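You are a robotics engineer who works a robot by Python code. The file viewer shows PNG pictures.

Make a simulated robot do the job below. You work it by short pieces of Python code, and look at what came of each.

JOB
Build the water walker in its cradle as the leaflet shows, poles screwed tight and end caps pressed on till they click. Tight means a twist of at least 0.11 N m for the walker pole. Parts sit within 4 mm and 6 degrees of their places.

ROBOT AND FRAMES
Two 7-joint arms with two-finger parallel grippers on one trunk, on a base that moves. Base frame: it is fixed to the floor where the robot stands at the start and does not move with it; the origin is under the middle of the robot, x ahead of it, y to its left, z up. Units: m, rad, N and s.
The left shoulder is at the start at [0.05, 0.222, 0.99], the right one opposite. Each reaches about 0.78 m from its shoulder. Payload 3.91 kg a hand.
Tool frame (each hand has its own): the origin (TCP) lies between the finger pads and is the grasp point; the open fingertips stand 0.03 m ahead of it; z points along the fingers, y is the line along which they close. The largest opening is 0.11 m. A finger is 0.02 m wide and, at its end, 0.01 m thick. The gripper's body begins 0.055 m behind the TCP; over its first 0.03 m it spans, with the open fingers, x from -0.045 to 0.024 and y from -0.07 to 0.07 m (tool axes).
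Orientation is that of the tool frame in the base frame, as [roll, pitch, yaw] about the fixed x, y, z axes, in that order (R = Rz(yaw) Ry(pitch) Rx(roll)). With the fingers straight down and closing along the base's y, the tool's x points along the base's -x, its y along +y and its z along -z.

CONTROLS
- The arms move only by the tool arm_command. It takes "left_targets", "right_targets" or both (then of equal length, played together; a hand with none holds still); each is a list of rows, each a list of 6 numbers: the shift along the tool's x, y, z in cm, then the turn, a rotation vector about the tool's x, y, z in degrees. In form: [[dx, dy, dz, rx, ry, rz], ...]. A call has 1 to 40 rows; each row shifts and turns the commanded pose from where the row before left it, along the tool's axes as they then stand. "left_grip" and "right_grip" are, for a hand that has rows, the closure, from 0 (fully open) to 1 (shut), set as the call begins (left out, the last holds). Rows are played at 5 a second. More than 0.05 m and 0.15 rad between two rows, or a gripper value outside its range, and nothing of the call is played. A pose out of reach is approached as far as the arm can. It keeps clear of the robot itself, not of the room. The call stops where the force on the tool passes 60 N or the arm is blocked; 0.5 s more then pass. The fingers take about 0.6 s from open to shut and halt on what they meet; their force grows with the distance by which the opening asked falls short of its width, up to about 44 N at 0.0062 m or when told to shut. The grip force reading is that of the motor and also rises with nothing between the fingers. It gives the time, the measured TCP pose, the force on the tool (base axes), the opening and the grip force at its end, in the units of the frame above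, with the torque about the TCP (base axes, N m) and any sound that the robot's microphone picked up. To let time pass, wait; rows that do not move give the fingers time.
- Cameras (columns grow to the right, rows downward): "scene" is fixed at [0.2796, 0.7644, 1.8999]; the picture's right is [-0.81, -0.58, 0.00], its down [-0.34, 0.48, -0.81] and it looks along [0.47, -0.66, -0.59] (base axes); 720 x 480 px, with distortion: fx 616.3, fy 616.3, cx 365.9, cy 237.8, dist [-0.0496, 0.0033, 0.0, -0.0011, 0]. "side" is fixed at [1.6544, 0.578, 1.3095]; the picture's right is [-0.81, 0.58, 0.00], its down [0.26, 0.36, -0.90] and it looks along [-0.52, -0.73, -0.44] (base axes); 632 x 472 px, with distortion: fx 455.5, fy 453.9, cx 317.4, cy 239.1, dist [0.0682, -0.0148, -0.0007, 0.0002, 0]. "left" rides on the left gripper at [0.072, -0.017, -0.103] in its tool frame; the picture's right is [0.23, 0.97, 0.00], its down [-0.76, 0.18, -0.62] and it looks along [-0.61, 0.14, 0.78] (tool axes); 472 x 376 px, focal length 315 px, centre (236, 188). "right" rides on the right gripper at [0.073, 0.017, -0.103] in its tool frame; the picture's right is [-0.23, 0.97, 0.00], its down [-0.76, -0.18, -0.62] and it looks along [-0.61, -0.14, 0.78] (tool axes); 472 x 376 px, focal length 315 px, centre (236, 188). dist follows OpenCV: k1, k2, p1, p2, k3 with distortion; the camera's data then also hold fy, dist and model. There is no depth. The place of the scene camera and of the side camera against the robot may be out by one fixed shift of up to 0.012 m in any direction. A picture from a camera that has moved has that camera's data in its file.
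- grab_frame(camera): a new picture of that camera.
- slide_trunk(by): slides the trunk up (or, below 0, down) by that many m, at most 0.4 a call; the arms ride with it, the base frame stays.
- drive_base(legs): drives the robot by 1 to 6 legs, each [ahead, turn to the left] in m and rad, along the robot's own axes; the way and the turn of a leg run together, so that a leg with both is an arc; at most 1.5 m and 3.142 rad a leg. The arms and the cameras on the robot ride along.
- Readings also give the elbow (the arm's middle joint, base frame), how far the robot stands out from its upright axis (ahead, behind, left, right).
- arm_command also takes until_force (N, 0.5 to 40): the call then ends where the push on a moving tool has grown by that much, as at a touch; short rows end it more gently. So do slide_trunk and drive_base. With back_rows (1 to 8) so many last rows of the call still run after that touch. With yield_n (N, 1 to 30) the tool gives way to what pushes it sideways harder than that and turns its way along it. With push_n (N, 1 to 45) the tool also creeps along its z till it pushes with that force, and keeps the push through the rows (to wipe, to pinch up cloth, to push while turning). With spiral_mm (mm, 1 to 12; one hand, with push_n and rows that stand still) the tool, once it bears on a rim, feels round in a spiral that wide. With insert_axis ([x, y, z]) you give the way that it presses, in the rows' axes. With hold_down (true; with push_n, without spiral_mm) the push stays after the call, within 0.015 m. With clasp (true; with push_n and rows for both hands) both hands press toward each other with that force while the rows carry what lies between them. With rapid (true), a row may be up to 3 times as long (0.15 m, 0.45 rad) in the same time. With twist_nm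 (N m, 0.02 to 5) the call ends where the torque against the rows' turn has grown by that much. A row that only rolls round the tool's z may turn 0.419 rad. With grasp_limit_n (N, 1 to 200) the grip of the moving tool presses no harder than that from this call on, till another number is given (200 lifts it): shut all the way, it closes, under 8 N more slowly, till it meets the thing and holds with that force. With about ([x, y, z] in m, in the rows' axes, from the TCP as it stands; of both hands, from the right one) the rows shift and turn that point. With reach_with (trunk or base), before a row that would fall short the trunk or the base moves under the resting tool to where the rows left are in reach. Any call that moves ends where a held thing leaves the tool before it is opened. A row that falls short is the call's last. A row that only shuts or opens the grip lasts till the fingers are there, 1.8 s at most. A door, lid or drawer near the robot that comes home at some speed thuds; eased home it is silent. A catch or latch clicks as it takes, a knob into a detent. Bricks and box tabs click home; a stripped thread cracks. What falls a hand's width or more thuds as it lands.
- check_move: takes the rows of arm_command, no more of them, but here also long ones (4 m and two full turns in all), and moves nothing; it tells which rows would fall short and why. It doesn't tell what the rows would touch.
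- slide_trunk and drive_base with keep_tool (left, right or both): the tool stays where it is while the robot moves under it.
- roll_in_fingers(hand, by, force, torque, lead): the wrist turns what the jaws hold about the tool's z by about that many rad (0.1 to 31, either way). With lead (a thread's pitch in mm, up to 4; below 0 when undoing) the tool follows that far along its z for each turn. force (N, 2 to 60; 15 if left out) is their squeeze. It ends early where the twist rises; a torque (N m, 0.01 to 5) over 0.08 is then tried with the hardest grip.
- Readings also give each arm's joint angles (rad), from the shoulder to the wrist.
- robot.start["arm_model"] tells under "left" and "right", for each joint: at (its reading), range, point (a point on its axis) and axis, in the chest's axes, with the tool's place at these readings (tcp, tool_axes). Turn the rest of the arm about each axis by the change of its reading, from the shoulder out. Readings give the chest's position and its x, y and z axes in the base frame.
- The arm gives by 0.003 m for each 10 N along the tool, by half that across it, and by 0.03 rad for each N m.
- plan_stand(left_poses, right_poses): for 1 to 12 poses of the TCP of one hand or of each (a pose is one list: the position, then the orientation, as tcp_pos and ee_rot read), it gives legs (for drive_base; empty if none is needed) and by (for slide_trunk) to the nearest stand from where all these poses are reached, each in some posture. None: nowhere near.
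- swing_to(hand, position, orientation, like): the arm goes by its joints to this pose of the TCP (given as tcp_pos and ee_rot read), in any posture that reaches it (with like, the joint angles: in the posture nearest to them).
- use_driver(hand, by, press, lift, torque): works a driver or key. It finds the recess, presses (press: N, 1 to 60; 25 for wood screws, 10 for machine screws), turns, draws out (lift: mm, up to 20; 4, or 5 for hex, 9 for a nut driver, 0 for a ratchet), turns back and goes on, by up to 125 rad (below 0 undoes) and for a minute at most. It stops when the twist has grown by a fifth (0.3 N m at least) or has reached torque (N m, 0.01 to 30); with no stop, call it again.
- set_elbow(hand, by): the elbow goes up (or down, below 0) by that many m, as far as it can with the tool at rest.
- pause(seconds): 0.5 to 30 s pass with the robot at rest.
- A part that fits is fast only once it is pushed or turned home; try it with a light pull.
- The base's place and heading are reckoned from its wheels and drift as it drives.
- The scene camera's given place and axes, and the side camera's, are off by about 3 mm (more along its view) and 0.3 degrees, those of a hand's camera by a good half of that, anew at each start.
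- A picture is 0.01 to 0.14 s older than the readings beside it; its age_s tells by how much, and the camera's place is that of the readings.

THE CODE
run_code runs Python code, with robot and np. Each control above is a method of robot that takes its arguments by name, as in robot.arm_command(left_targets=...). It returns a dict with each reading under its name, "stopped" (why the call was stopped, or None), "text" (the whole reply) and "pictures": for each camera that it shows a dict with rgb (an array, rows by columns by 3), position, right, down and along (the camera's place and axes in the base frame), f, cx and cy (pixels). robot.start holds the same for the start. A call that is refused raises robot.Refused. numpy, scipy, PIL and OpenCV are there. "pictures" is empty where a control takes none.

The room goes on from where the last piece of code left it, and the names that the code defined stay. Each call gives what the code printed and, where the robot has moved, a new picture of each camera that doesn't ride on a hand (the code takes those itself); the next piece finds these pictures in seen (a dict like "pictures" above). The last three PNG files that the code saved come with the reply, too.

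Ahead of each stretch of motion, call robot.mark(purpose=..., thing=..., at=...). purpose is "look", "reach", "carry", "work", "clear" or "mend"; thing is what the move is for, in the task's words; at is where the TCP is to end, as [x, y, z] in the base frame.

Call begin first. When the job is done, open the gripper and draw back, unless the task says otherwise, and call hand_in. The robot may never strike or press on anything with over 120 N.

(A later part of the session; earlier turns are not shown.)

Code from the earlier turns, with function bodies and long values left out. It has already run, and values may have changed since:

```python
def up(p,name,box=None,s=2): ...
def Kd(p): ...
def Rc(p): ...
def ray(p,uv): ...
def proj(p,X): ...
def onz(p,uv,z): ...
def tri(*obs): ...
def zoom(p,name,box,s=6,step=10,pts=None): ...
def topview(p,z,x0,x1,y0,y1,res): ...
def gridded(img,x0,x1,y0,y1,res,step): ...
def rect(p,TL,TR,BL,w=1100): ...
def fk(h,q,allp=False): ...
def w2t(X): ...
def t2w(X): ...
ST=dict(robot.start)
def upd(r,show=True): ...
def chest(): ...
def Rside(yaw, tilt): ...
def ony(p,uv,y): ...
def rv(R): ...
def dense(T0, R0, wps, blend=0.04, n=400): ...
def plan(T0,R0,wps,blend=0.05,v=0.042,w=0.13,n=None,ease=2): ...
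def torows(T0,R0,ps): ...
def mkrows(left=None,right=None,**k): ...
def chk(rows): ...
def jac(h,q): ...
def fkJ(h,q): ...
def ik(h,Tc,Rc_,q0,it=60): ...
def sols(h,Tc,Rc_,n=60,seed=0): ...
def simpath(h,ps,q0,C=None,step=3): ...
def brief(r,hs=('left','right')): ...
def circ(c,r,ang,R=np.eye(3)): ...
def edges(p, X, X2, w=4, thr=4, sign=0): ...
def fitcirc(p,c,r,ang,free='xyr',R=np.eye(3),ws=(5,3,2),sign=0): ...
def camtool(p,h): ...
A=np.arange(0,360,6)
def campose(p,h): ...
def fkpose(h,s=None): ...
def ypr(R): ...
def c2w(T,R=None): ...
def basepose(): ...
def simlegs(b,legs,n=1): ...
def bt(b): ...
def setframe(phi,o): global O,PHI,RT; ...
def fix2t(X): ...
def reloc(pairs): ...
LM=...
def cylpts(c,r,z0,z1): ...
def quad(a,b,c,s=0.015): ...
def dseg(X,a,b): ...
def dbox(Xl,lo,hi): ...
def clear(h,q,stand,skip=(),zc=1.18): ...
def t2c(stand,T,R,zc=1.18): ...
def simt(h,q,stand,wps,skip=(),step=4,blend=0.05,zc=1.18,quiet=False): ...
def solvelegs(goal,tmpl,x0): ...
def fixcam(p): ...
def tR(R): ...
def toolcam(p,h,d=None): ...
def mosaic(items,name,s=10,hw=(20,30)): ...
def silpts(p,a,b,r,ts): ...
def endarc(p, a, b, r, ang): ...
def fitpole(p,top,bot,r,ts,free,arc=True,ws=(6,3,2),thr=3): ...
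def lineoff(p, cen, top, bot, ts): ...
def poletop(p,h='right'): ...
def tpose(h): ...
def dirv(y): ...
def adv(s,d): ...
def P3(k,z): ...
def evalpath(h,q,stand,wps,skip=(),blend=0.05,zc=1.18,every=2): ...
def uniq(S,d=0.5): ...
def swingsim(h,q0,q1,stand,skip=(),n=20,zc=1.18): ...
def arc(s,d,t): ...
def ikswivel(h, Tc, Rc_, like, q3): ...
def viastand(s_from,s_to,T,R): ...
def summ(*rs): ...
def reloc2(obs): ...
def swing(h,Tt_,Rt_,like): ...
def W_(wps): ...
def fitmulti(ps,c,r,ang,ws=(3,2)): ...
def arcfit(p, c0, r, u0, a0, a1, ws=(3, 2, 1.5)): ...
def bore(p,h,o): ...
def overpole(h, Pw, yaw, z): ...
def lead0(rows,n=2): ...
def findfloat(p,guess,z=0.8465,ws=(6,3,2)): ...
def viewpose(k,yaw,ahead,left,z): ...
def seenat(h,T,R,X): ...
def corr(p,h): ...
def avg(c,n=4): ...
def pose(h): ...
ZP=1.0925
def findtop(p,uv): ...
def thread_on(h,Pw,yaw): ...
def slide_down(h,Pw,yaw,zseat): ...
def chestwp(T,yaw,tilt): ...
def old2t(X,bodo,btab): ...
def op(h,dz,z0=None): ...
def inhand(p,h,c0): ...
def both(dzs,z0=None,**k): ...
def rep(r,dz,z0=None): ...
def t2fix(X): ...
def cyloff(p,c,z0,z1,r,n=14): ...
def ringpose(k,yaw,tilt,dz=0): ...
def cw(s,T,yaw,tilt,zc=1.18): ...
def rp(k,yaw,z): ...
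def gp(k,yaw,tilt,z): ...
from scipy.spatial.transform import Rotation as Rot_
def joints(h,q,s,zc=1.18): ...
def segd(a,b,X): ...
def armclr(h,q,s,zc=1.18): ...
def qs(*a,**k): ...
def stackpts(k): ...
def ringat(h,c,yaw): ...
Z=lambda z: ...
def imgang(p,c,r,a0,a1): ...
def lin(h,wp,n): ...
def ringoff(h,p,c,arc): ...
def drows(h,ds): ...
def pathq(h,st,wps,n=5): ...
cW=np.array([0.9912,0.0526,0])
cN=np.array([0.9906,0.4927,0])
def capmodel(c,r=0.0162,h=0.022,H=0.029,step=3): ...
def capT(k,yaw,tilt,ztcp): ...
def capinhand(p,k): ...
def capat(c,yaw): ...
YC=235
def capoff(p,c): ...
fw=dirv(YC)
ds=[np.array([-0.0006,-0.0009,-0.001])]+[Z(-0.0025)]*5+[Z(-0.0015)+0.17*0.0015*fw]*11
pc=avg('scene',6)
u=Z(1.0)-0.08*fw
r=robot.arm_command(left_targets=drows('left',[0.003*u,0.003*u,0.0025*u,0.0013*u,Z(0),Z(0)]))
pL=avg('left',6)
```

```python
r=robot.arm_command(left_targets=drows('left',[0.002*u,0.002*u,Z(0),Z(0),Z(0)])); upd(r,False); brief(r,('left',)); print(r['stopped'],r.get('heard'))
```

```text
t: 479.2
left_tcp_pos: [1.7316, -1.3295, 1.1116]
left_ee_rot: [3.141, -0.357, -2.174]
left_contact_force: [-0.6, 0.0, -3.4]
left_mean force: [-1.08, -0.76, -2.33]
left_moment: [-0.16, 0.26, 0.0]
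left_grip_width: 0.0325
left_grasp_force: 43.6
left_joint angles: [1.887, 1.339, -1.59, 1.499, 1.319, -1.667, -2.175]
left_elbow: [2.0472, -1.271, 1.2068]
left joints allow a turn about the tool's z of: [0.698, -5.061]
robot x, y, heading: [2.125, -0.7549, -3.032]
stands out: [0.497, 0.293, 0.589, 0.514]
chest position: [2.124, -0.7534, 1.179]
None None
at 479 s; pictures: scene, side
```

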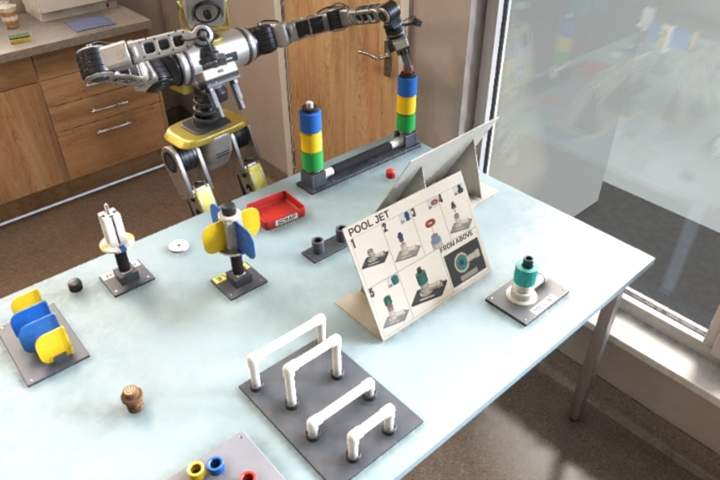

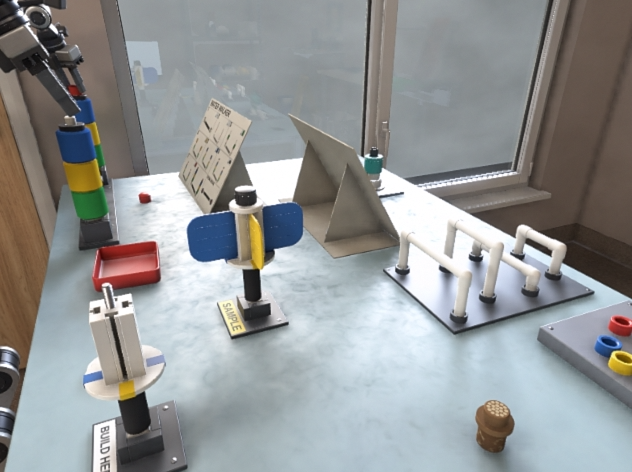

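```python
TL,RL=tpose('left')
robot.mark(purpose='clear',thing='end cap',at=[float(x) for x in t2w(TL+Z(0.055))])
r=robot.arm_command(left_targets=[[0]*6],left_grip=0.5); upd(r,False); print(r['left_grip_width'],r.get('heard'))
pL=avg('left',6); up(pL,'L.png')
TL,RL=tpose('left'); st=bt(basepose())
LM['C1']=np.array([0.862,0.252,0.803])
Tc,Rc_=capT('C1',220,70,0.817)
bk=-dirv(220)
wl=[(TL+Z(0.055),RL),(np.array([0.89,0.24,1.15]),Rside(225,70)),(Tc+Z(0.15)+0.02*bk,Rc_),(Tc+Z(0.04)+0.006*bk,Rc_)]
simt('left',ST['left_joint angles'],st,[(TL,RL)]+wl+[(Tc,Rc_)],step=2,blend=0.025)
rows=mkrows(left=W_(wl),blend=0.025,v=0.035)
T_,R_=tpose('left'); o=[]
for row in rows['left_targets'][:8]:
    T_=T_+R_@np.array(row[:3])/100; R_=R_@Rot_.from_rotvec(np.radians(row[3:])).as_matrix()
    o.append((round(float(R_[:,1]@(T_-cW-Z(T_[2]))),3),round(float(T_[2]-0.0316-1.108),3)))
print(o, chk(rows))
```

```text
0.0547 None
   0 [ 1.91  1.33 -1.58  1.48  1.33 -1.71 -2.19] e 0.000 [0.14 0.51 0.03] (0.032, 'pW/fing')
   2 [ 1.97  1.22 -1.54  1.45  1.35 -1.8  -2.16] e 0.000 [0.16 0.49 0.05] (0.045, 'pW/fing')
   4 [ 1.92  1.07 -1.55  1.48  1.39 -1.77 -2.03] e 0.000 [0.2  0.47 0.06] (0.063, 'pW/fing')
   6 [ 1.88  0.89 -1.55  1.45  1.4  -1.73 -1.94] e 0.000 [0.24 0.44 0.06] (0.119, 'fW/fing')
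   8 [ 1.74  0.9  -1.6   1.55  1.34 -1.57 -1.87] e 0.000 [0.25 0.44 0.03] (0.124, 'fW/fing')
   10 [ 1.59  0.89 -1.66  1.57  1.25 -1.4  -1.81] e 0.000 [0.25 0.44 0.  ] (0.136, 'fN/wrist')
   12 [ 1.45  0.84 -1.72  1.48  1.16 -1.23 -1.79] e 0.000 [ 0.26  0.43 -0.03] (0.118, 'fN/fore')
   14 [ 1.32  0.76 -1.76  1.31  1.11 -1.08 -1.8 ] e 0.000 [ 0.27  0.41 -0.06] (0.091, 'leafW/fing')
16 end [ 1.3   0.74 -1.76  1.27  1.11 -1.05 -1.8 ] elbow [ 0.27  0.41 -0.07] maxerr 0.000 margin 0.21 jump 0.09 (0.032, 'pW/fing', 0)
18 rows: every row is in reach
[(-0.001, -0.015), (-0.0, 0.008), (0.021, 0.027), (0.053, 0.024), (0.086, 0.021), (0.119, 0.018), (0.153, 0.015), (0.187, 0.011)] True
at 480 s; pictures: scene, side, L.png
```

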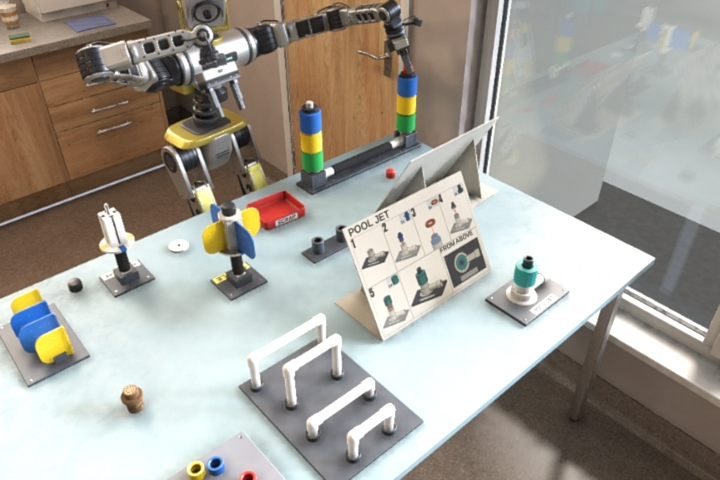

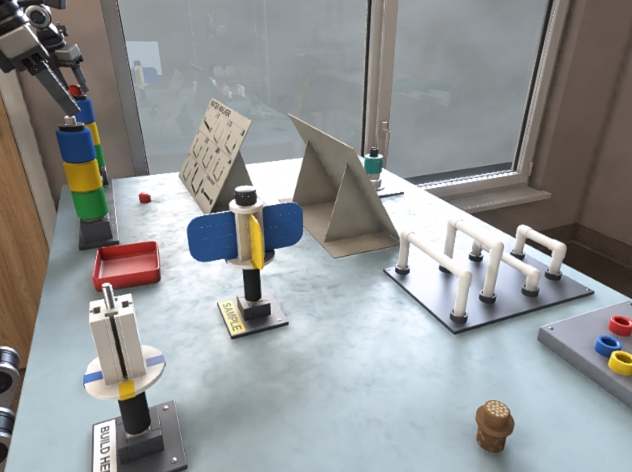

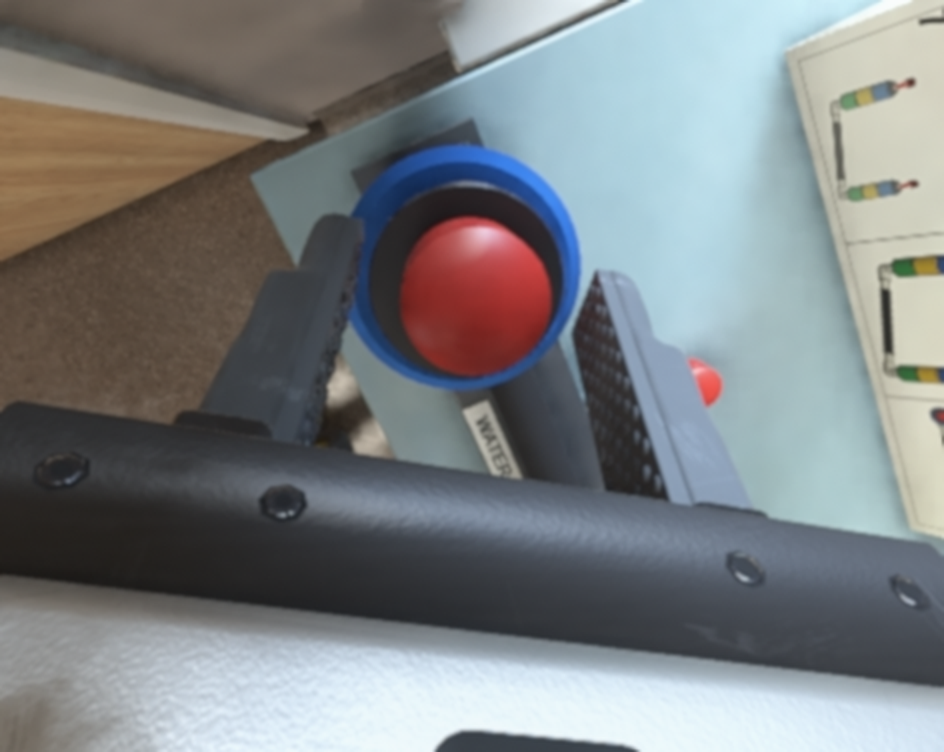

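```python
wl=[(TL+Z(0.055),RL),(np.array([0.945,0.145,1.158]),Rside(230,70)),(Tc+Z(0.17)+np.array([0.03,0.0,0]),Rc_),(Tc+Z(0.04)+0.006*bk,Rc_)]
simt('left',ST['left_joint angles'],st,[(TL,RL)]+wl,step=2,blend=0.025)
rows=mkrows(left=W_(wl),blend=0.025,v=0.035)
T_,R_=tpose('left'); o=[]
for row in rows['left_targets'][:7]:
    T_=T_+R_@np.array(row[:3])/100; R_=R_@Rot_.from_rotvec(np.radians(row[3:])).as_matrix()
    o.append((round(float(R_[:,1]@(T_-cW-Z(T_[2]))),3),round(float(T_[2]-0.0316-1.108),3)))
print(o)
ok=all((abs(y)<0.005) or (z>0.01) or (y>0.08) for y,z in o)
if ok and chk(rows):
    robot.mark(purpose='reach',thing='end cap',at=[float(x) for x in t2w(Tc)])
    r=robot.arm_command(**rows); upd(r,False); brief(r,('left',)); print(r['stopped'],r.get('heard'))
    pL=avg('left',6)
    zoom(pL,'L.png',(120,40,360,230),4,20,pts=proj(pL,circ(t2w(P3('C1',0.806)),0.0165,A)))
```

```text
0 [ 1.91  1.33 -1.58  1.48  1.33 -1.71 -2.19] e 0.000 [0.14 0.51 0.03] (0.032, 'pW/fing')
   2 [ 1.97  1.22 -1.54  1.45  1.35 -1.8  -2.17] e 0.000 [0.16 0.49 0.05] (0.045, 'pW/fing')
   4 [ 1.9   1.11 -1.56  1.51  1.38 -1.74 -2.04] e 0.000 [0.19 0.48 0.05] (0.046, 'pW/fing')
   6 [ 1.78  1.07 -1.6   1.62  1.35 -1.6  -1.93] e 0.000 [0.21 0.47 0.03] (0.058, 'fW/fing')
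   8 [ 1.66  0.99 -1.66  1.64  1.28 -1.46 -1.85] e 0.000 [0.23 0.46 0.01] (0.104, 'fW/fing')
   10 [ 1.52  0.9  -1.71  1.56  1.19 -1.3  -1.8 ] e 0.000 [ 0.25  0.44 -0.01] (0.127, 'fN/fore')
   12 [ 1.4   0.82 -1.75  1.42  1.14 -1.16 -1.79] e 0.000 [ 0.26  0.43 -0.04] (0.112, 'leafW/fing')
14 end [ 1.38  0.79 -1.76  1.39  1.13 -1.13 -1.79] elbow [ 0.27  0.42 -0.05] maxerr 0.000 margin 0.21 jump 0.08 (0.032, 'pW/fing', 0)
[(-0.001, -0.014), (-0.0, 0.009), (0.022, 0.026), (0.055, 0.023), (0.087, 0.017), (0.112, -0.006), (0.131, -0.034)]
16 rows: every row is in reach
t: 483.5
left_tcp_pos: [1.6089, -1.1287, 0.8544]
left_ee_rot: [-3.136, -0.35, -2.437]
left_contact_force: [-0.1, -0.5, 0.4]
left_moment: [0.01, 0.03, -0.02]
left_grip_width: 0.0547
left_grasp_force: 0.0
left_joint angles: [1.379, 0.794, -1.765, 1.384, 1.129, -1.127, -1.784]
left_elbow: [1.9055, -1.1969, 1.1338]
left joints allow a turn about the tool's z of: [1.222, -6.109]
robot x, y, heading: [2.125, -0.7549, -3.032]
stands out: [0.591, 0.293, 0.487, 0.515]
chest position: [2.1243, -0.7521, 1.1798]
None None
at 483 s; pictures: scene, side, L.png
```

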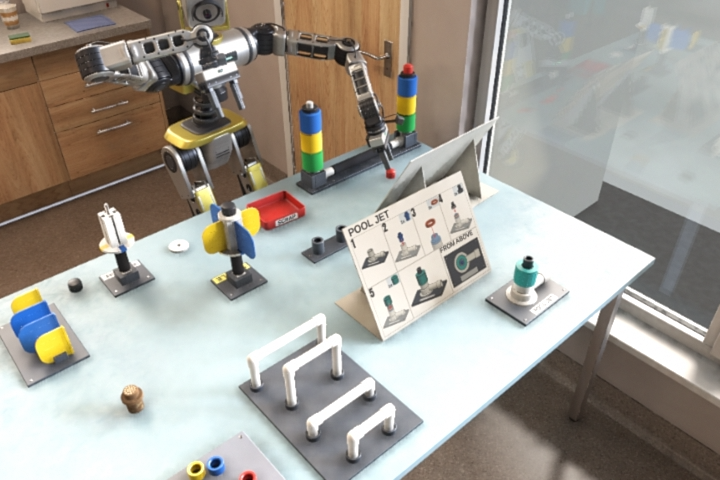

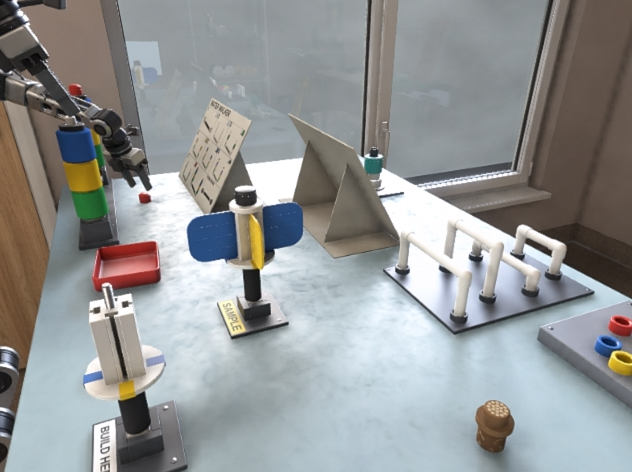

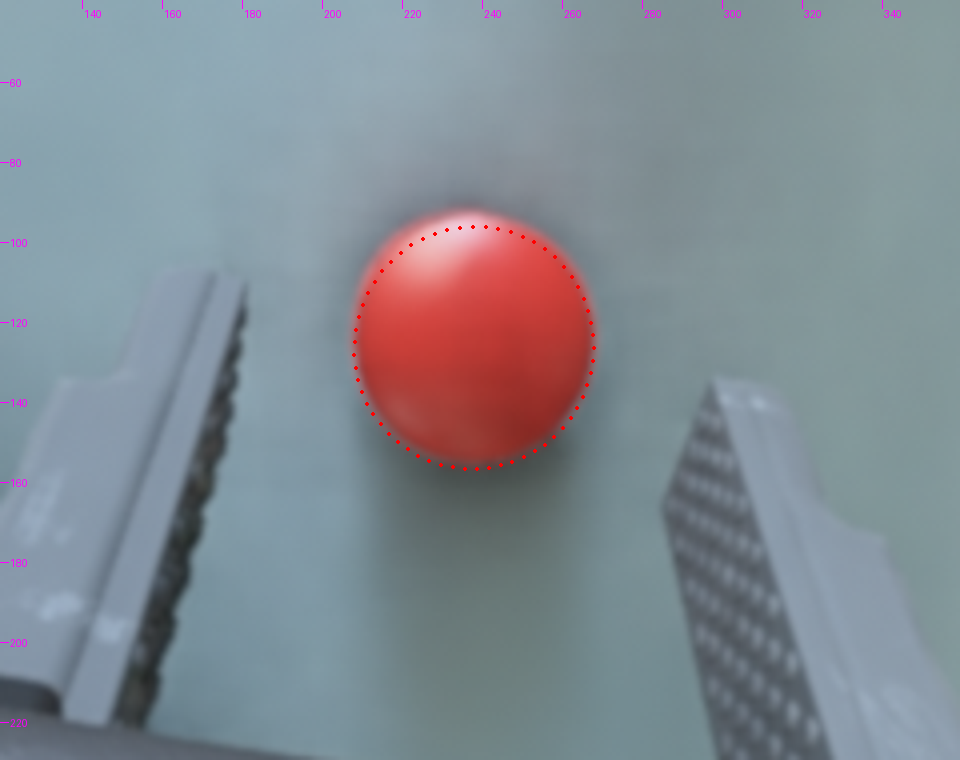

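```python
f=fitcirc(pL,t2w(P3('C1',0.806)),0.0165,A)[0]; print(w2t(f[:3]),f[3])
LM['C1']=w2t(f[:3])
Tc,Rc_=capT('C1',220,70,0.817)
robot.mark(purpose='reach',thing='end cap',at=[float(x) for x in t2w(Tc)])
r=robot.arm_command(**mkrows(left=W_([(Tc,Rc_)]),v=0.012)); upd(r,False); print(r['stopped'],r['left_contact_force'])
pL=avg('left',6)
f=fitcirc(pL,t2w(P3('C1',0.805)),0.0168,A)[0]
Tg,Rg=pose('left'); e=Rg.T@(f[:3]-Z(0.008)-Tg); print(e,w2t(Tg))
if abs(e[0])<0.003 and abs(e[1])<0.004:
    LM['C1']=w2t(f[:3]-e[1]*Rg[:,1])
    r=robot.arm_command(left_targets=[[0]*6],left_grip=1.0); upd(r,False); brief(r,('left',))
    pL=avg('left',6)
    capB,capA,capr=capinhand(pL,'C1'); print(capB,capA)
    T0,R0=tpose('left'); YC=205
    wl=[(T0+Z(0.05),R0),(np.array([0.885,0.31,1.05]),Rside(213,70)),(np.array([0.935,0.40,1.16]),Rside(208,70)),capat(cN+Z(ZP+0.032),YC),capat(cN+Z(ZP+0.006),YC)]
    q=simt('left',ST['left_joint angles'],st,[(T0,R0)]+wl,step=2,blend=0.025)
    print(np.round(joints('left',q,st),3)); print(np.round(joints('right',ST['right_joint angles'],st),3))
```

```text
[0.8614 0.2511 0.806 ] 0.016685978499003093
None [-0.6, 0.0, 0.1]
[ 0.0004 -0.0001  0.0206] [0.8662 0.257  0.8162]
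t: 486.0
left_tcp_pos: [1.6023, -1.1331, 0.8161]
left_ee_rot: [3.138, -0.349, -2.439]
left_contact_force: [0.7, -0.2, 0.1]
left_mean force: [0.27, 0.2, -0.16]
left_moment: [0.0, 0.02, 0.02]
left_grip_width: 0.0326
left_grasp_force: 44.2
left_joint angles: [1.299, 0.742, -1.766, 1.265, 1.112, -1.033, -1.812]
left_elbow: [1.8976, -1.1868, 1.1136]
left joints allow a turn about the tool's z of: [1.222, -5.061]
robot x, y, heading: [2.125, -0.7549, -3.032]
stands out: [0.598, 0.293, 0.474, 0.515]
chest position: [2.1243, -0.7521, 1.1798]
top [0.8605 0.2516 0.806 ] 0.016479895253455324 bottom [0.8606 0.2518 0.782 ]
[-0.0045 -0.0006  0.0346] [ 0.3428  0.0036 -0.9394]
   0 [ 1.32  0.75 -1.76  1.29  1.12 -1.06 -1.81] e 0.000 [ 0.27  0.41 -0.06] (0.087, 'leafW/fing')
   2 [ 1.44  0.82 -1.73  1.44  1.17 -1.2  -1.82] e 0.000 [ 0.27  0.43 -0.03] (0.12, 'fN/fore')
   4 [ 1.58  0.85 -1.68  1.57  1.24 -1.36 -1.84] e 0.000 [0.26 0.43 0.  ] (0.119, 'fN/wrist')
   6 [ 1.72  0.84 -1.62  1.64  1.34 -1.52 -1.87] e 0.000 [0.26 0.43 0.03] (0.113, 'fN/block')
   8 [ 1.83  0.78 -1.56  1.73  1.44 -1.66 -1.79] e 0.000 [0.27 0.42 0.06] (0.1, 'pN/block')
   10 [ 1.92  0.69 -1.49  1.79  1.55 -1.77 -1.69] e 0.000 [0.28 0.4  0.09] (0.081, 'fN/fing')
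   12 [ 1.95  0.56 -1.46  1.91  1.63 -1.8  -1.46] e 0.000 [0.29 0.36 0.1 ] (0.048, 'pN/fing')
   14 [ 1.91  0.53 -1.48  1.98  1.6  -1.76 -1.38] e 0.000 [0.3  0.36 0.09] (0.032, 'pN/fing')
15 end [ 1.91  0.53 -1.48  1.98  1.6  -1.76 -1.38] elbow [0.3  0.36 0.09] maxerr 0.000 margin 0.21 jump 0.11 (0.032, 'pN/fing', 14)
[[1.357 0.469 1.18 ]
 [1.364 0.405 1.18 ]
 [1.296 0.353 1.206]
 [1.128 0.247 1.271]
 [1.092 0.333 1.289]
 [1.056 0.524 1.311]
 [1.039 0.516 1.259]
 [0.997 0.496 1.133]]
[[1.326 0.783 1.18 ]
 [1.319 0.847 1.18 ]
 [1.275 0.915 1.218]
 [1.159 1.061 1.313]
 [1.115 0.98  1.333]
 [1.053 0.795 1.352]
 [1.03  0.793 1.302]
 [0.973 0.787 1.18 ]]
at 486 s; pictures: scene, side, L.png
```

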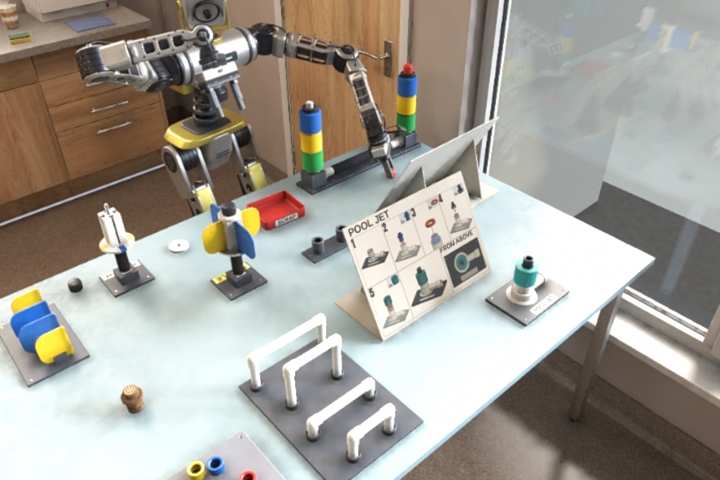

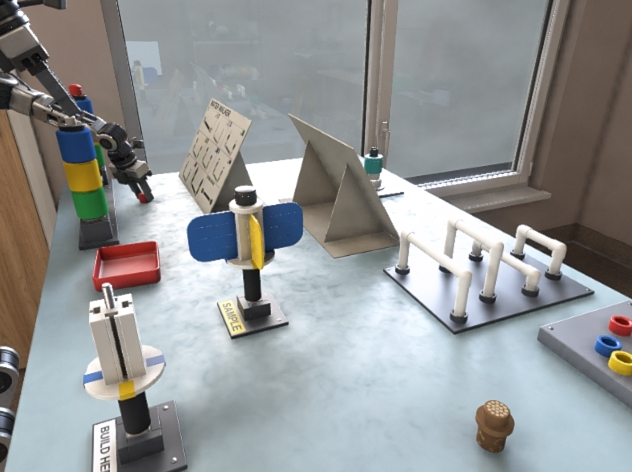

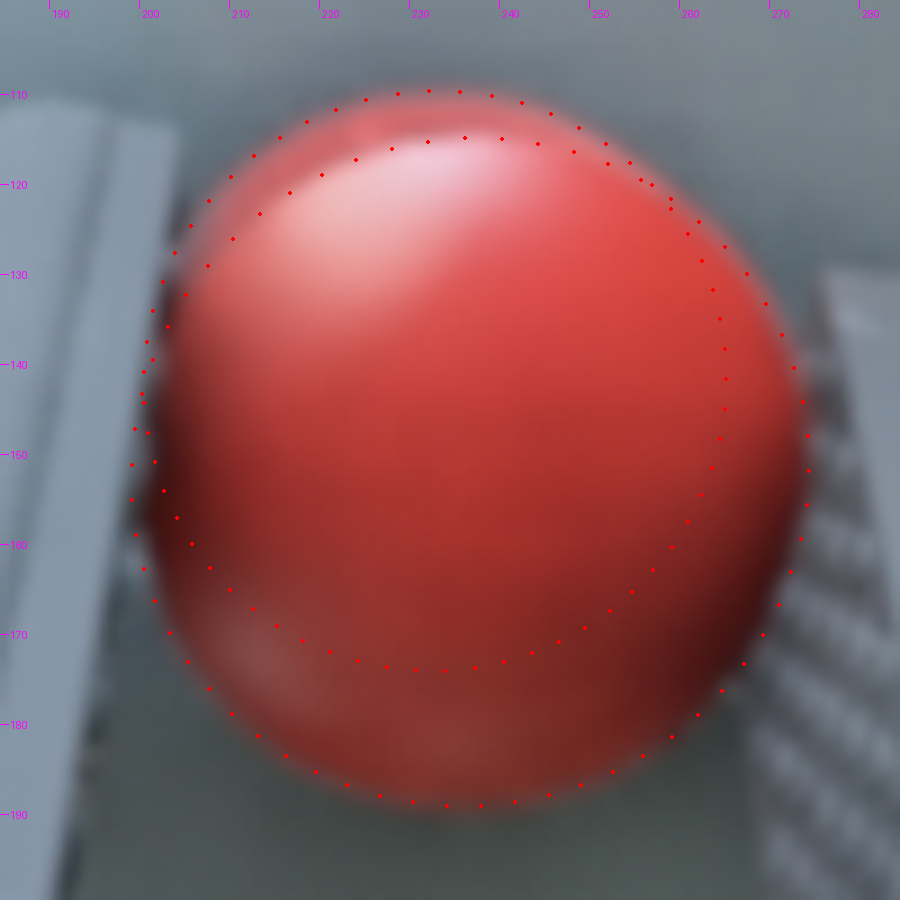

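```python
wl[-1]=capat(cN+Z(ZP+0.005),YC)
rows=mkrows(left=W_(wl),blend=0.025,v=0.035)
robot.mark(purpose='carry',thing='end cap',at=[float(x) for x in t2w(capat(cN+Z(ZP),YC)[0])])
if chk(rows):
    r=robot.arm_command(**rows); upd(r,False); brief(r,('left',)); print(r['stopped'],r.get('heard'))
    pL=avg('left',6); c_,cb=capoff(pL,cN); print(c_+Z(ZP)-cb)
    pc=avg('scene',6); zoom(pc,'C.png',(285,70,335,125),16,5)
    ps=avg('side',6); zoom(ps,'S.png',(40,80,100,145),14,5)
```

```text
18 rows: every row is in reach
t: 490.1
left_tcp_pos: [1.7325, -0.8931, 1.1331]
left_ee_rot: [3.135, -0.347, -2.695]
left_contact_force: [-0.2, -0.2, -0.1]
left_moment: [0.02, 0.03, -0.02]
left_grip_width: 0.0326
left_grasp_force: 43.8
left_joint angles: [1.936, 0.545, -1.506, 1.986, 1.62, -1.744, -1.379]
left_elbow: [1.8665, -1.1417, 1.2752]
left joints allow a turn about the tool's z of: [1.571, -4.363]
robot x, y, heading: [2.125, -0.7549, -3.032]
stands out: [0.453, 0.293, 0.417, 0.515]
chest position: [2.1243, -0.7521, 1.1801]
None None
ring [0.9924 0.4921 1.075 ] 0.16 float [0.9931 0.4918 1.059 ] 0.0349 ftop [0.9948 0.4948 1.063 ] 0.0339 cap [0.9942 0.4902 1.0998] axis [-0.0045 -0.0002  1.    ]
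[-0.0014  0.0017 -0.0073]
at 490 s; pictures: scene, side, L.png, C.png, S.png
```

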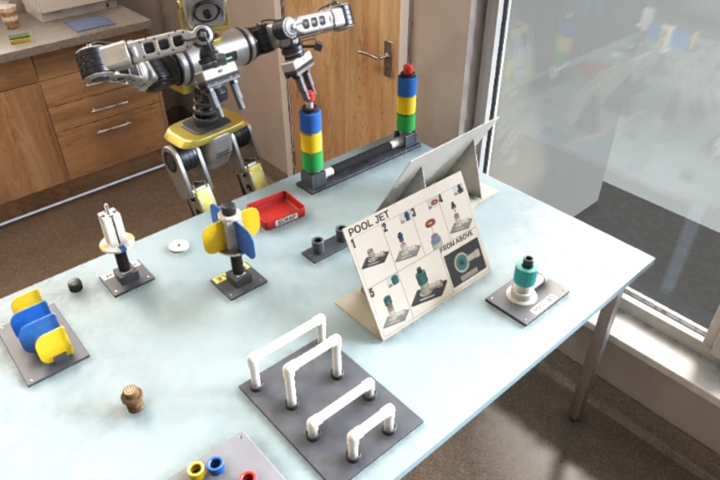

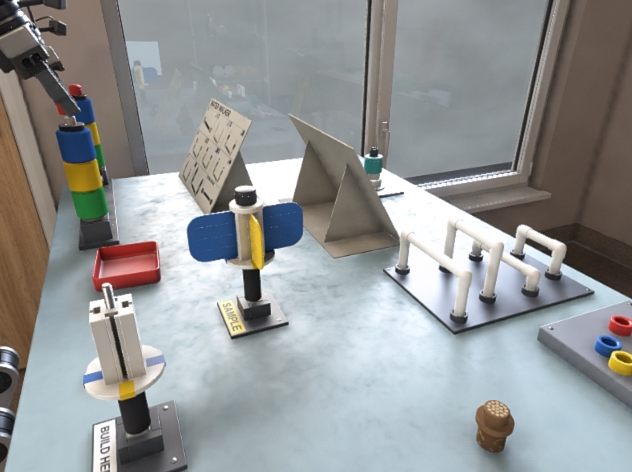

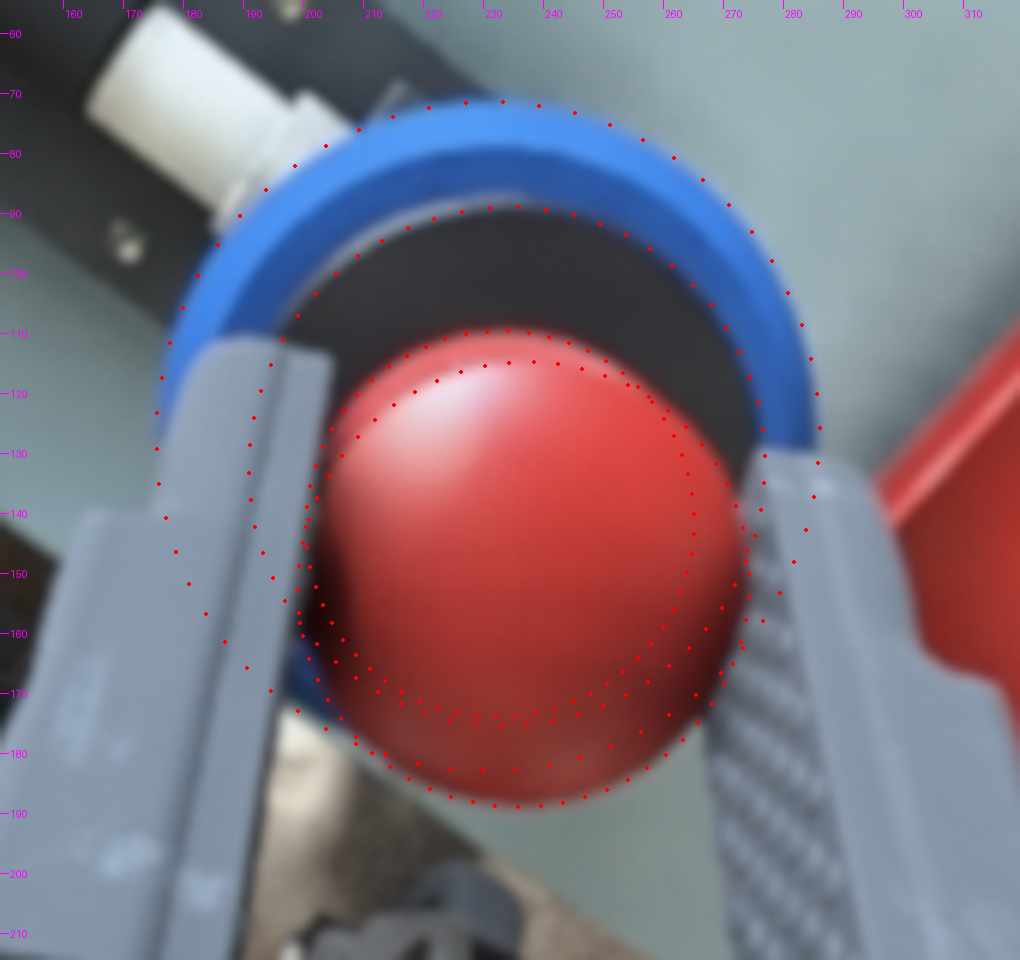

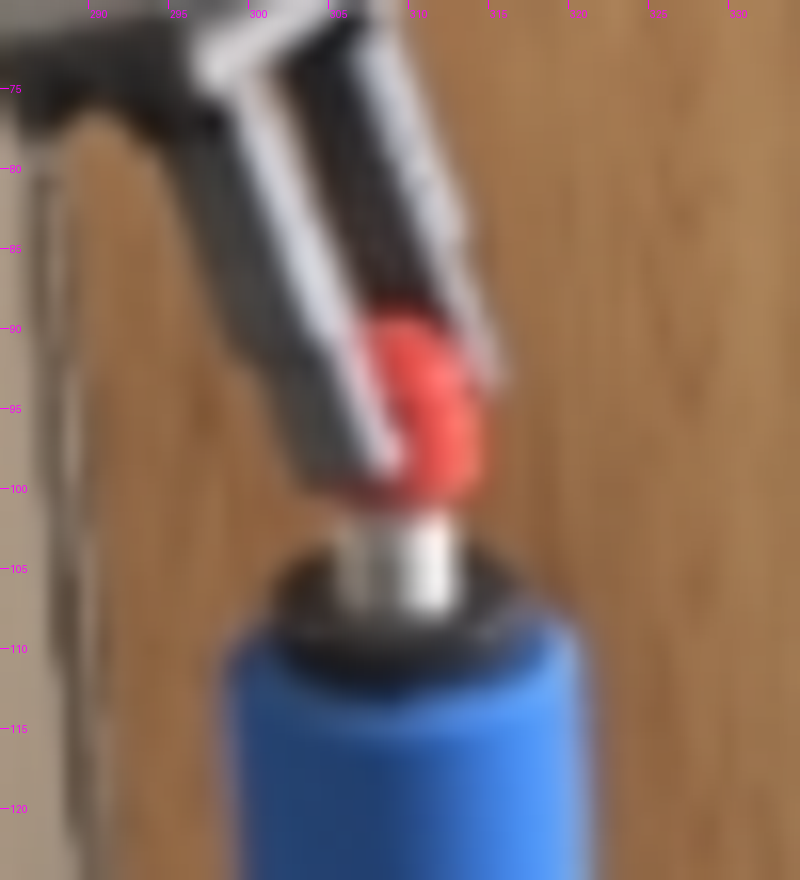

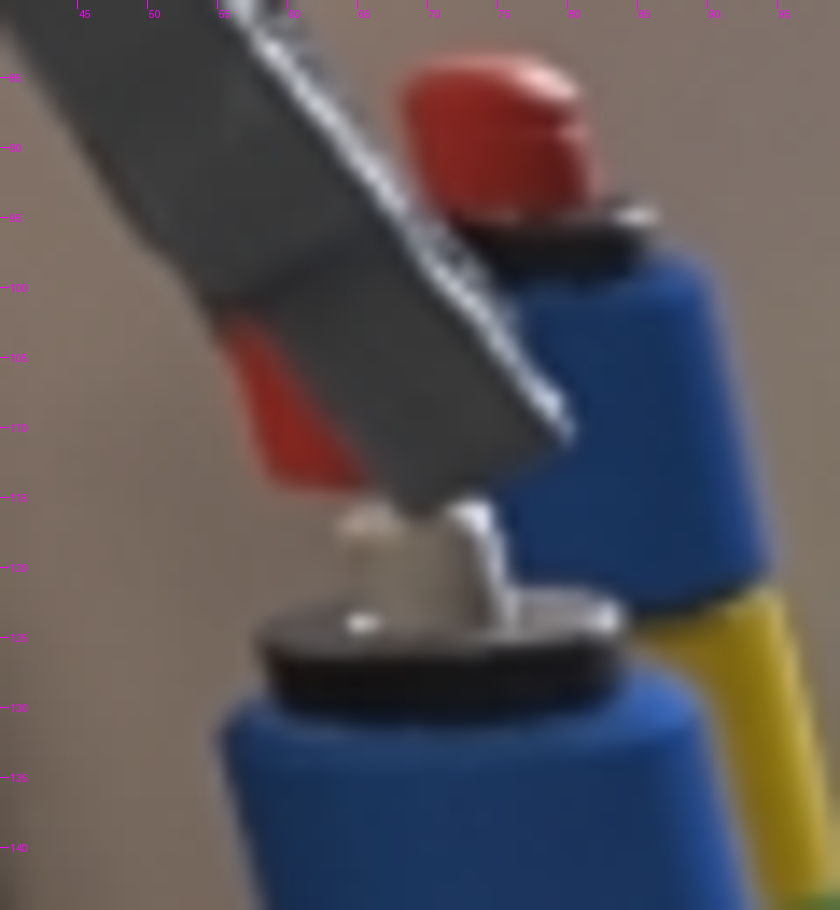

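```python
fw=dirv(YC)
d=c_+Z(ZP+0.0015)-cb+0.0005*fw; print(d)
r=robot.arm_command(left_targets=drows('left',[d*[.5,.5,.3],d*[.5,.5,.4],d*[0,0,.3]]),until_force=6); upd(r,False); print(r['stopped'],r['left_contact_force'],r['left_tcp_pos'])
pL=avg('left',6); c_,cb=capoff(pL,cN); e=c_+Z(ZP)-cb+0.0005*fw; print(e)
if np.linalg.norm(e[:2])<0.002:
    ds=[np.array([0.85*e[0],0.85*e[1],min(e[2],-0.0005)])]+[Z(-0.0025)]*5+[Z(-0.0015)+0.1*0.0015*fw]*11
    robot.mark(purpose='work',thing='end cap',at=[float(x) for x in pose('left')[0]-Z(0.017)])
    r=robot.arm_command(left_targets=drows('left',ds),until_force=28); upd(r,False); print(r['text'])
    pL=avg('left',6); c_,cb=capoff(pL,cN)
    ps=avg('side',6); zoom(ps,'S.png',(40,80,100,145),14,5)
```

```text
[-0.0018  0.0015 -0.0058]
None [0.8, 0.8, 1.1] [1.7276, -0.8915, 1.1273]
ring [0.9904 0.4931 1.075 ] 0.13 float [0.9908 0.4924 1.059 ] 0.0346 ftop [0.991  0.4929 1.063 ] 0.0308 cap [0.988  0.4928 1.094 ] axis [-0.0036  0.0005  1.    ]
[ 0.0021 -0.0003 -0.0015]
at 491 s; pictures: scene, side, L.png
```

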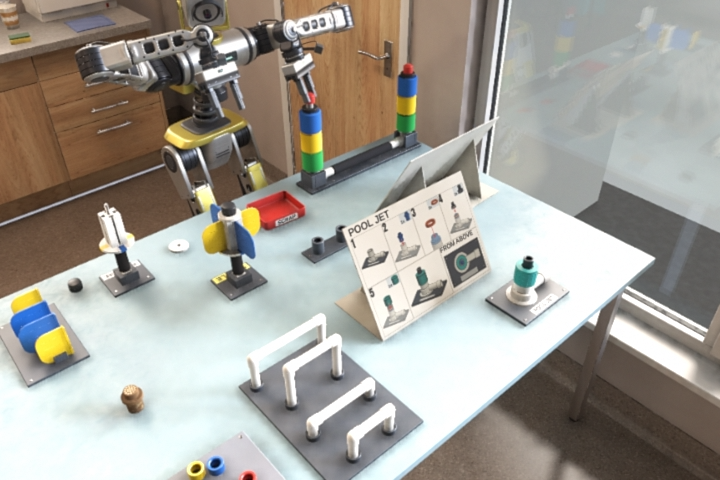

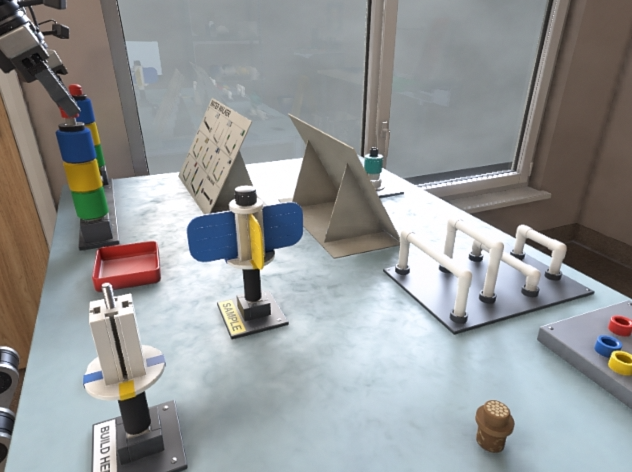

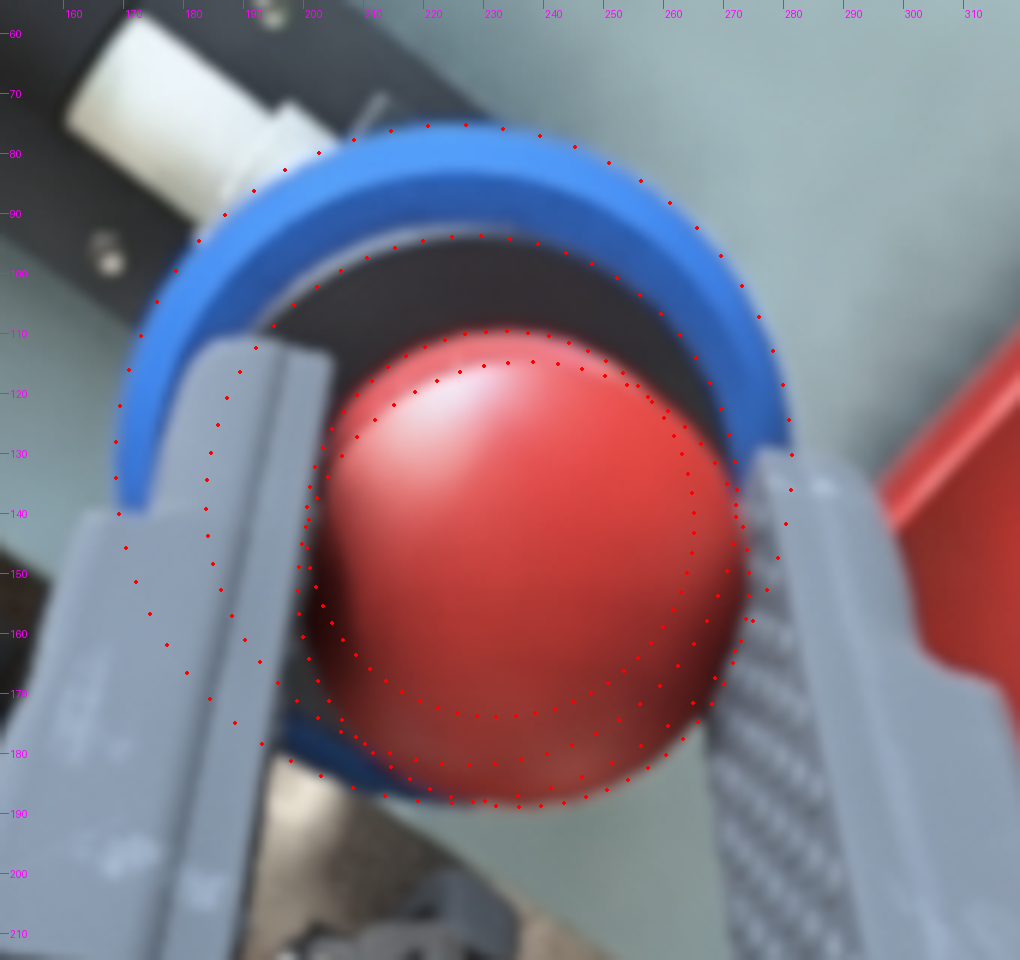

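```python
ds=[np.array([0.0012,-0.0002,-0.0005]),Z(-0.001)]+[Z(-0.0025)]*5+[Z(-0.0015)+0.1*0.0015*fw]*11
robot.mark(purpose='work',thing='end cap',at=[float(x) for x in pose('left')[0]-Z(0.017)])
r=robot.arm_command(left_targets=drows('left',ds),until_force=28); upd(r,False); print(r['text']); print(r['stopped'])
pL=avg('left',6); c_,cb=capoff(pL,cN)
ps=avg('side',6); zoom(ps,'S.png',(40,80,100,145),14,5)
```

```text
t: 495.4
left_tcp_pos: [1.7295, -0.8916, 1.1115]
left_ee_rot: [3.136, -0.357, -2.693]
left_contact_force: [0.3, 0.0, 2.3]
left_moment: [-0.01, 0.09, 0.0]
left_grip_width: 0.0326
left_grasp_force: 43.7
left_joint angles: [1.89, 0.543, -1.531, 2.012, 1.557, -1.716, -1.354]
left_elbow: [1.8665, -1.1415, 1.262]
right_tcp_pos: [1.7045, -0.5996, 1.1816]
right_ee_rot: [3.141, -0.441, -3.037]
right_contact_force: [-0.1, 0.0, 1.0]
right_moment: [0.02, -0.01, -0.01]
right_grip_width: 0.0626
right_grasp_force: 0.1
right_joint angles: [2.361, 0.939, -1.829, 2.122, 1.759, -1.489, -1.991]
right_elbow: [1.8879, -0.3237, 1.3121]
left joints allow a turn about the tool's z of: [1.571, -4.363]
trunk travel left (down, up): [-0.422, 0.06]
robot x, y, heading: [2.125, -0.7549, -3.032]
stands out: [0.454, 0.293, 0.416, 0.515]
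chest position: [2.1246, -0.7521, 1.1798]
chest axes: [[-0.9941, -0.1082, 0.0003], [0.1082, -0.9941, -0.0001], [0.0004, -0.0001, 1.0]]
heard: snap
stopped in row 18 (left hand): the force on the tool changed by as much as was asked; the commanded pose now lies on the row's line, as far along as the tool got
stopped in row 18 (left hand): the force on the tool changed by as much as was asked; the commanded pose now lies on the row's line, as far along as the tool got
ring [0.9899 0.4931 1.075 ] 0.11 float [0.9906 0.4925 1.059 ] 0.0347 ftop [0.9906 0.4928 1.063 ] 0.0307 cap [0.9894 0.4922 1.0786] axis [0.0062 0.0028 1.    ]
at 495 s; pictures: scene, side, L.png, S.png
```

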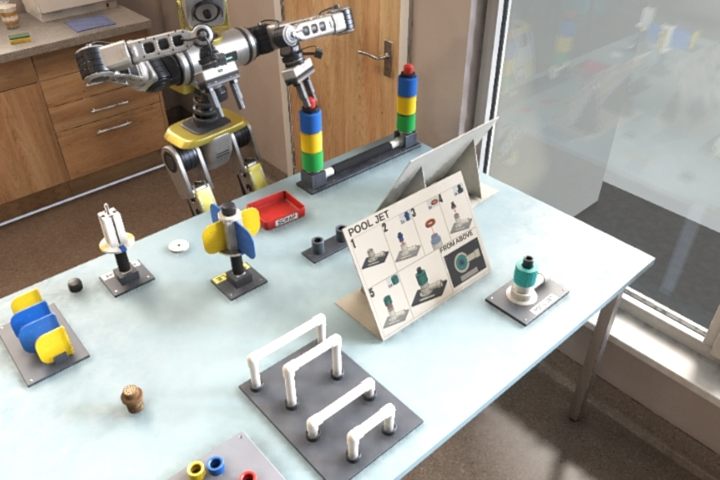

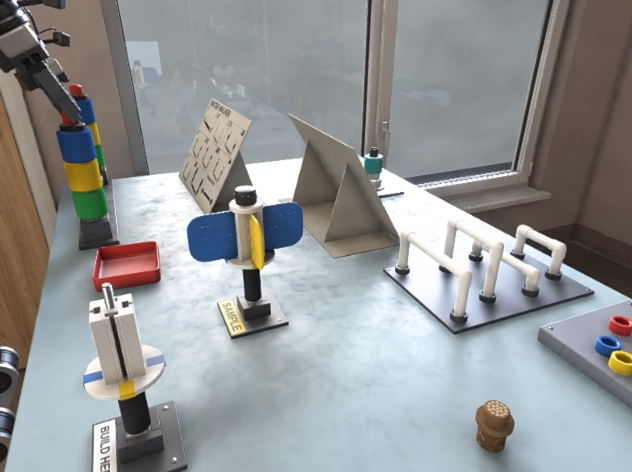

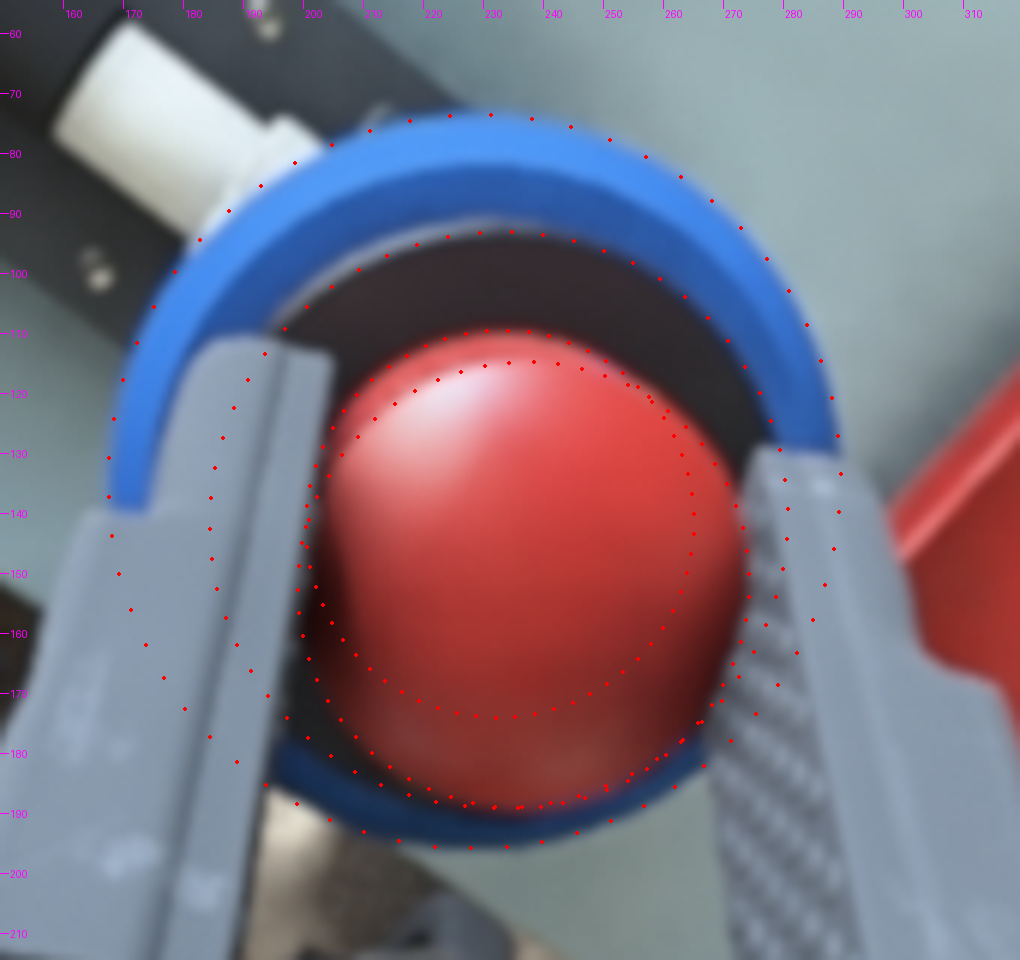

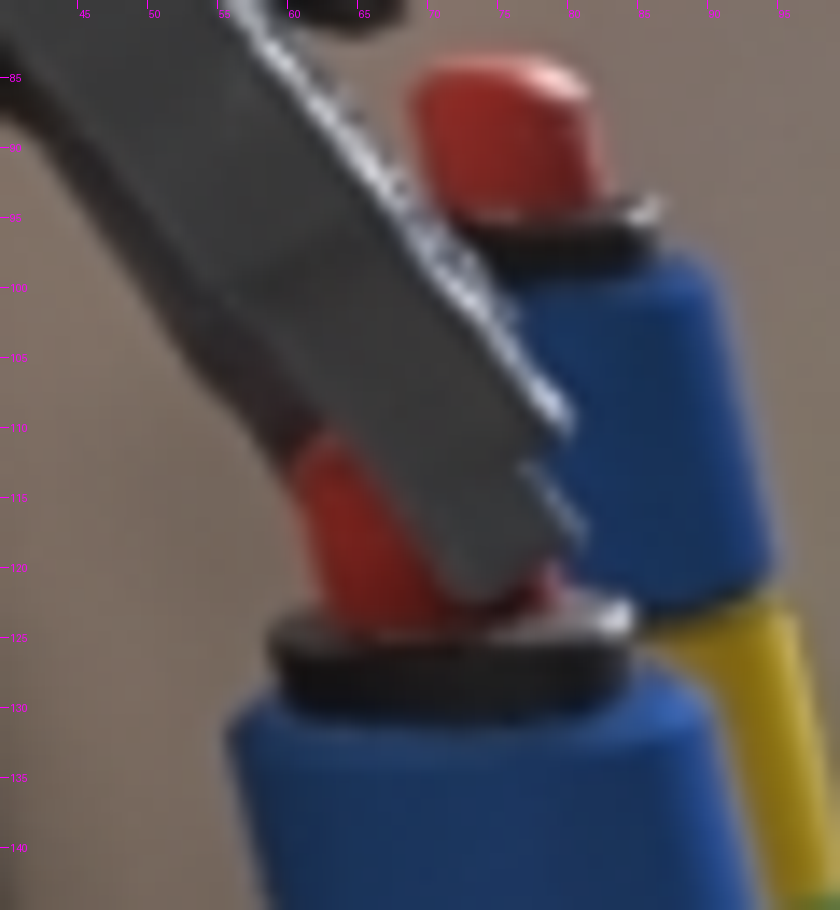

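```python
robot.mark(purpose='work',thing='end cap',at=[float(x) for x in pose('left')[0]+Z(0.001)])
u=Z(1.0)-0.08*fw
r=robot.arm_command(left_targets=drows('left',[0.0017*u,0.0017*u,Z(0),Z(0),Z(0)])); upd(r,False); brief(r,('left',)); print(r['stopped'],r.get('heard'))
pL=avg('left',6); c_,cb=capoff(pL,cN)
```

```text
t: 496.7
left_tcp_pos: [1.7295, -0.8917, 1.112]
left_ee_rot: [3.139, -0.347, -2.694]
left_contact_force: [-0.3, -1.8, -5.6]
left_mean force: [-0.49, -1.65, -4.83]
left_moment: [0.05, 0.24, -0.01]
left_grip_width: 0.0326
left_grasp_force: 43.8
left_joint angles: [1.89, 0.543, -1.527, 2.007, 1.566, -1.719, -1.36]
left_elbow: [1.8665, -1.1415, 1.262]
left joints allow a turn about the tool's z of: [1.571, -4.363]
robot x, y, heading: [2.125, -0.7549, -3.032]
stands out: [0.455, 0.293, 0.416, 0.515]
chest position: [2.1239, -0.7524, 1.1801]
None None
ring [0.9895 0.4925 1.075 ] 0.12 float [0.9898 0.4918 1.059 ] 0.0343 ftop [0.9899 0.4921 1.063 ] 0.0305 cap [0.989  0.492  1.0769] axis [-0.0011 -0.0001  1.    ]
at 497 s; pictures: scene, side, L.png
```

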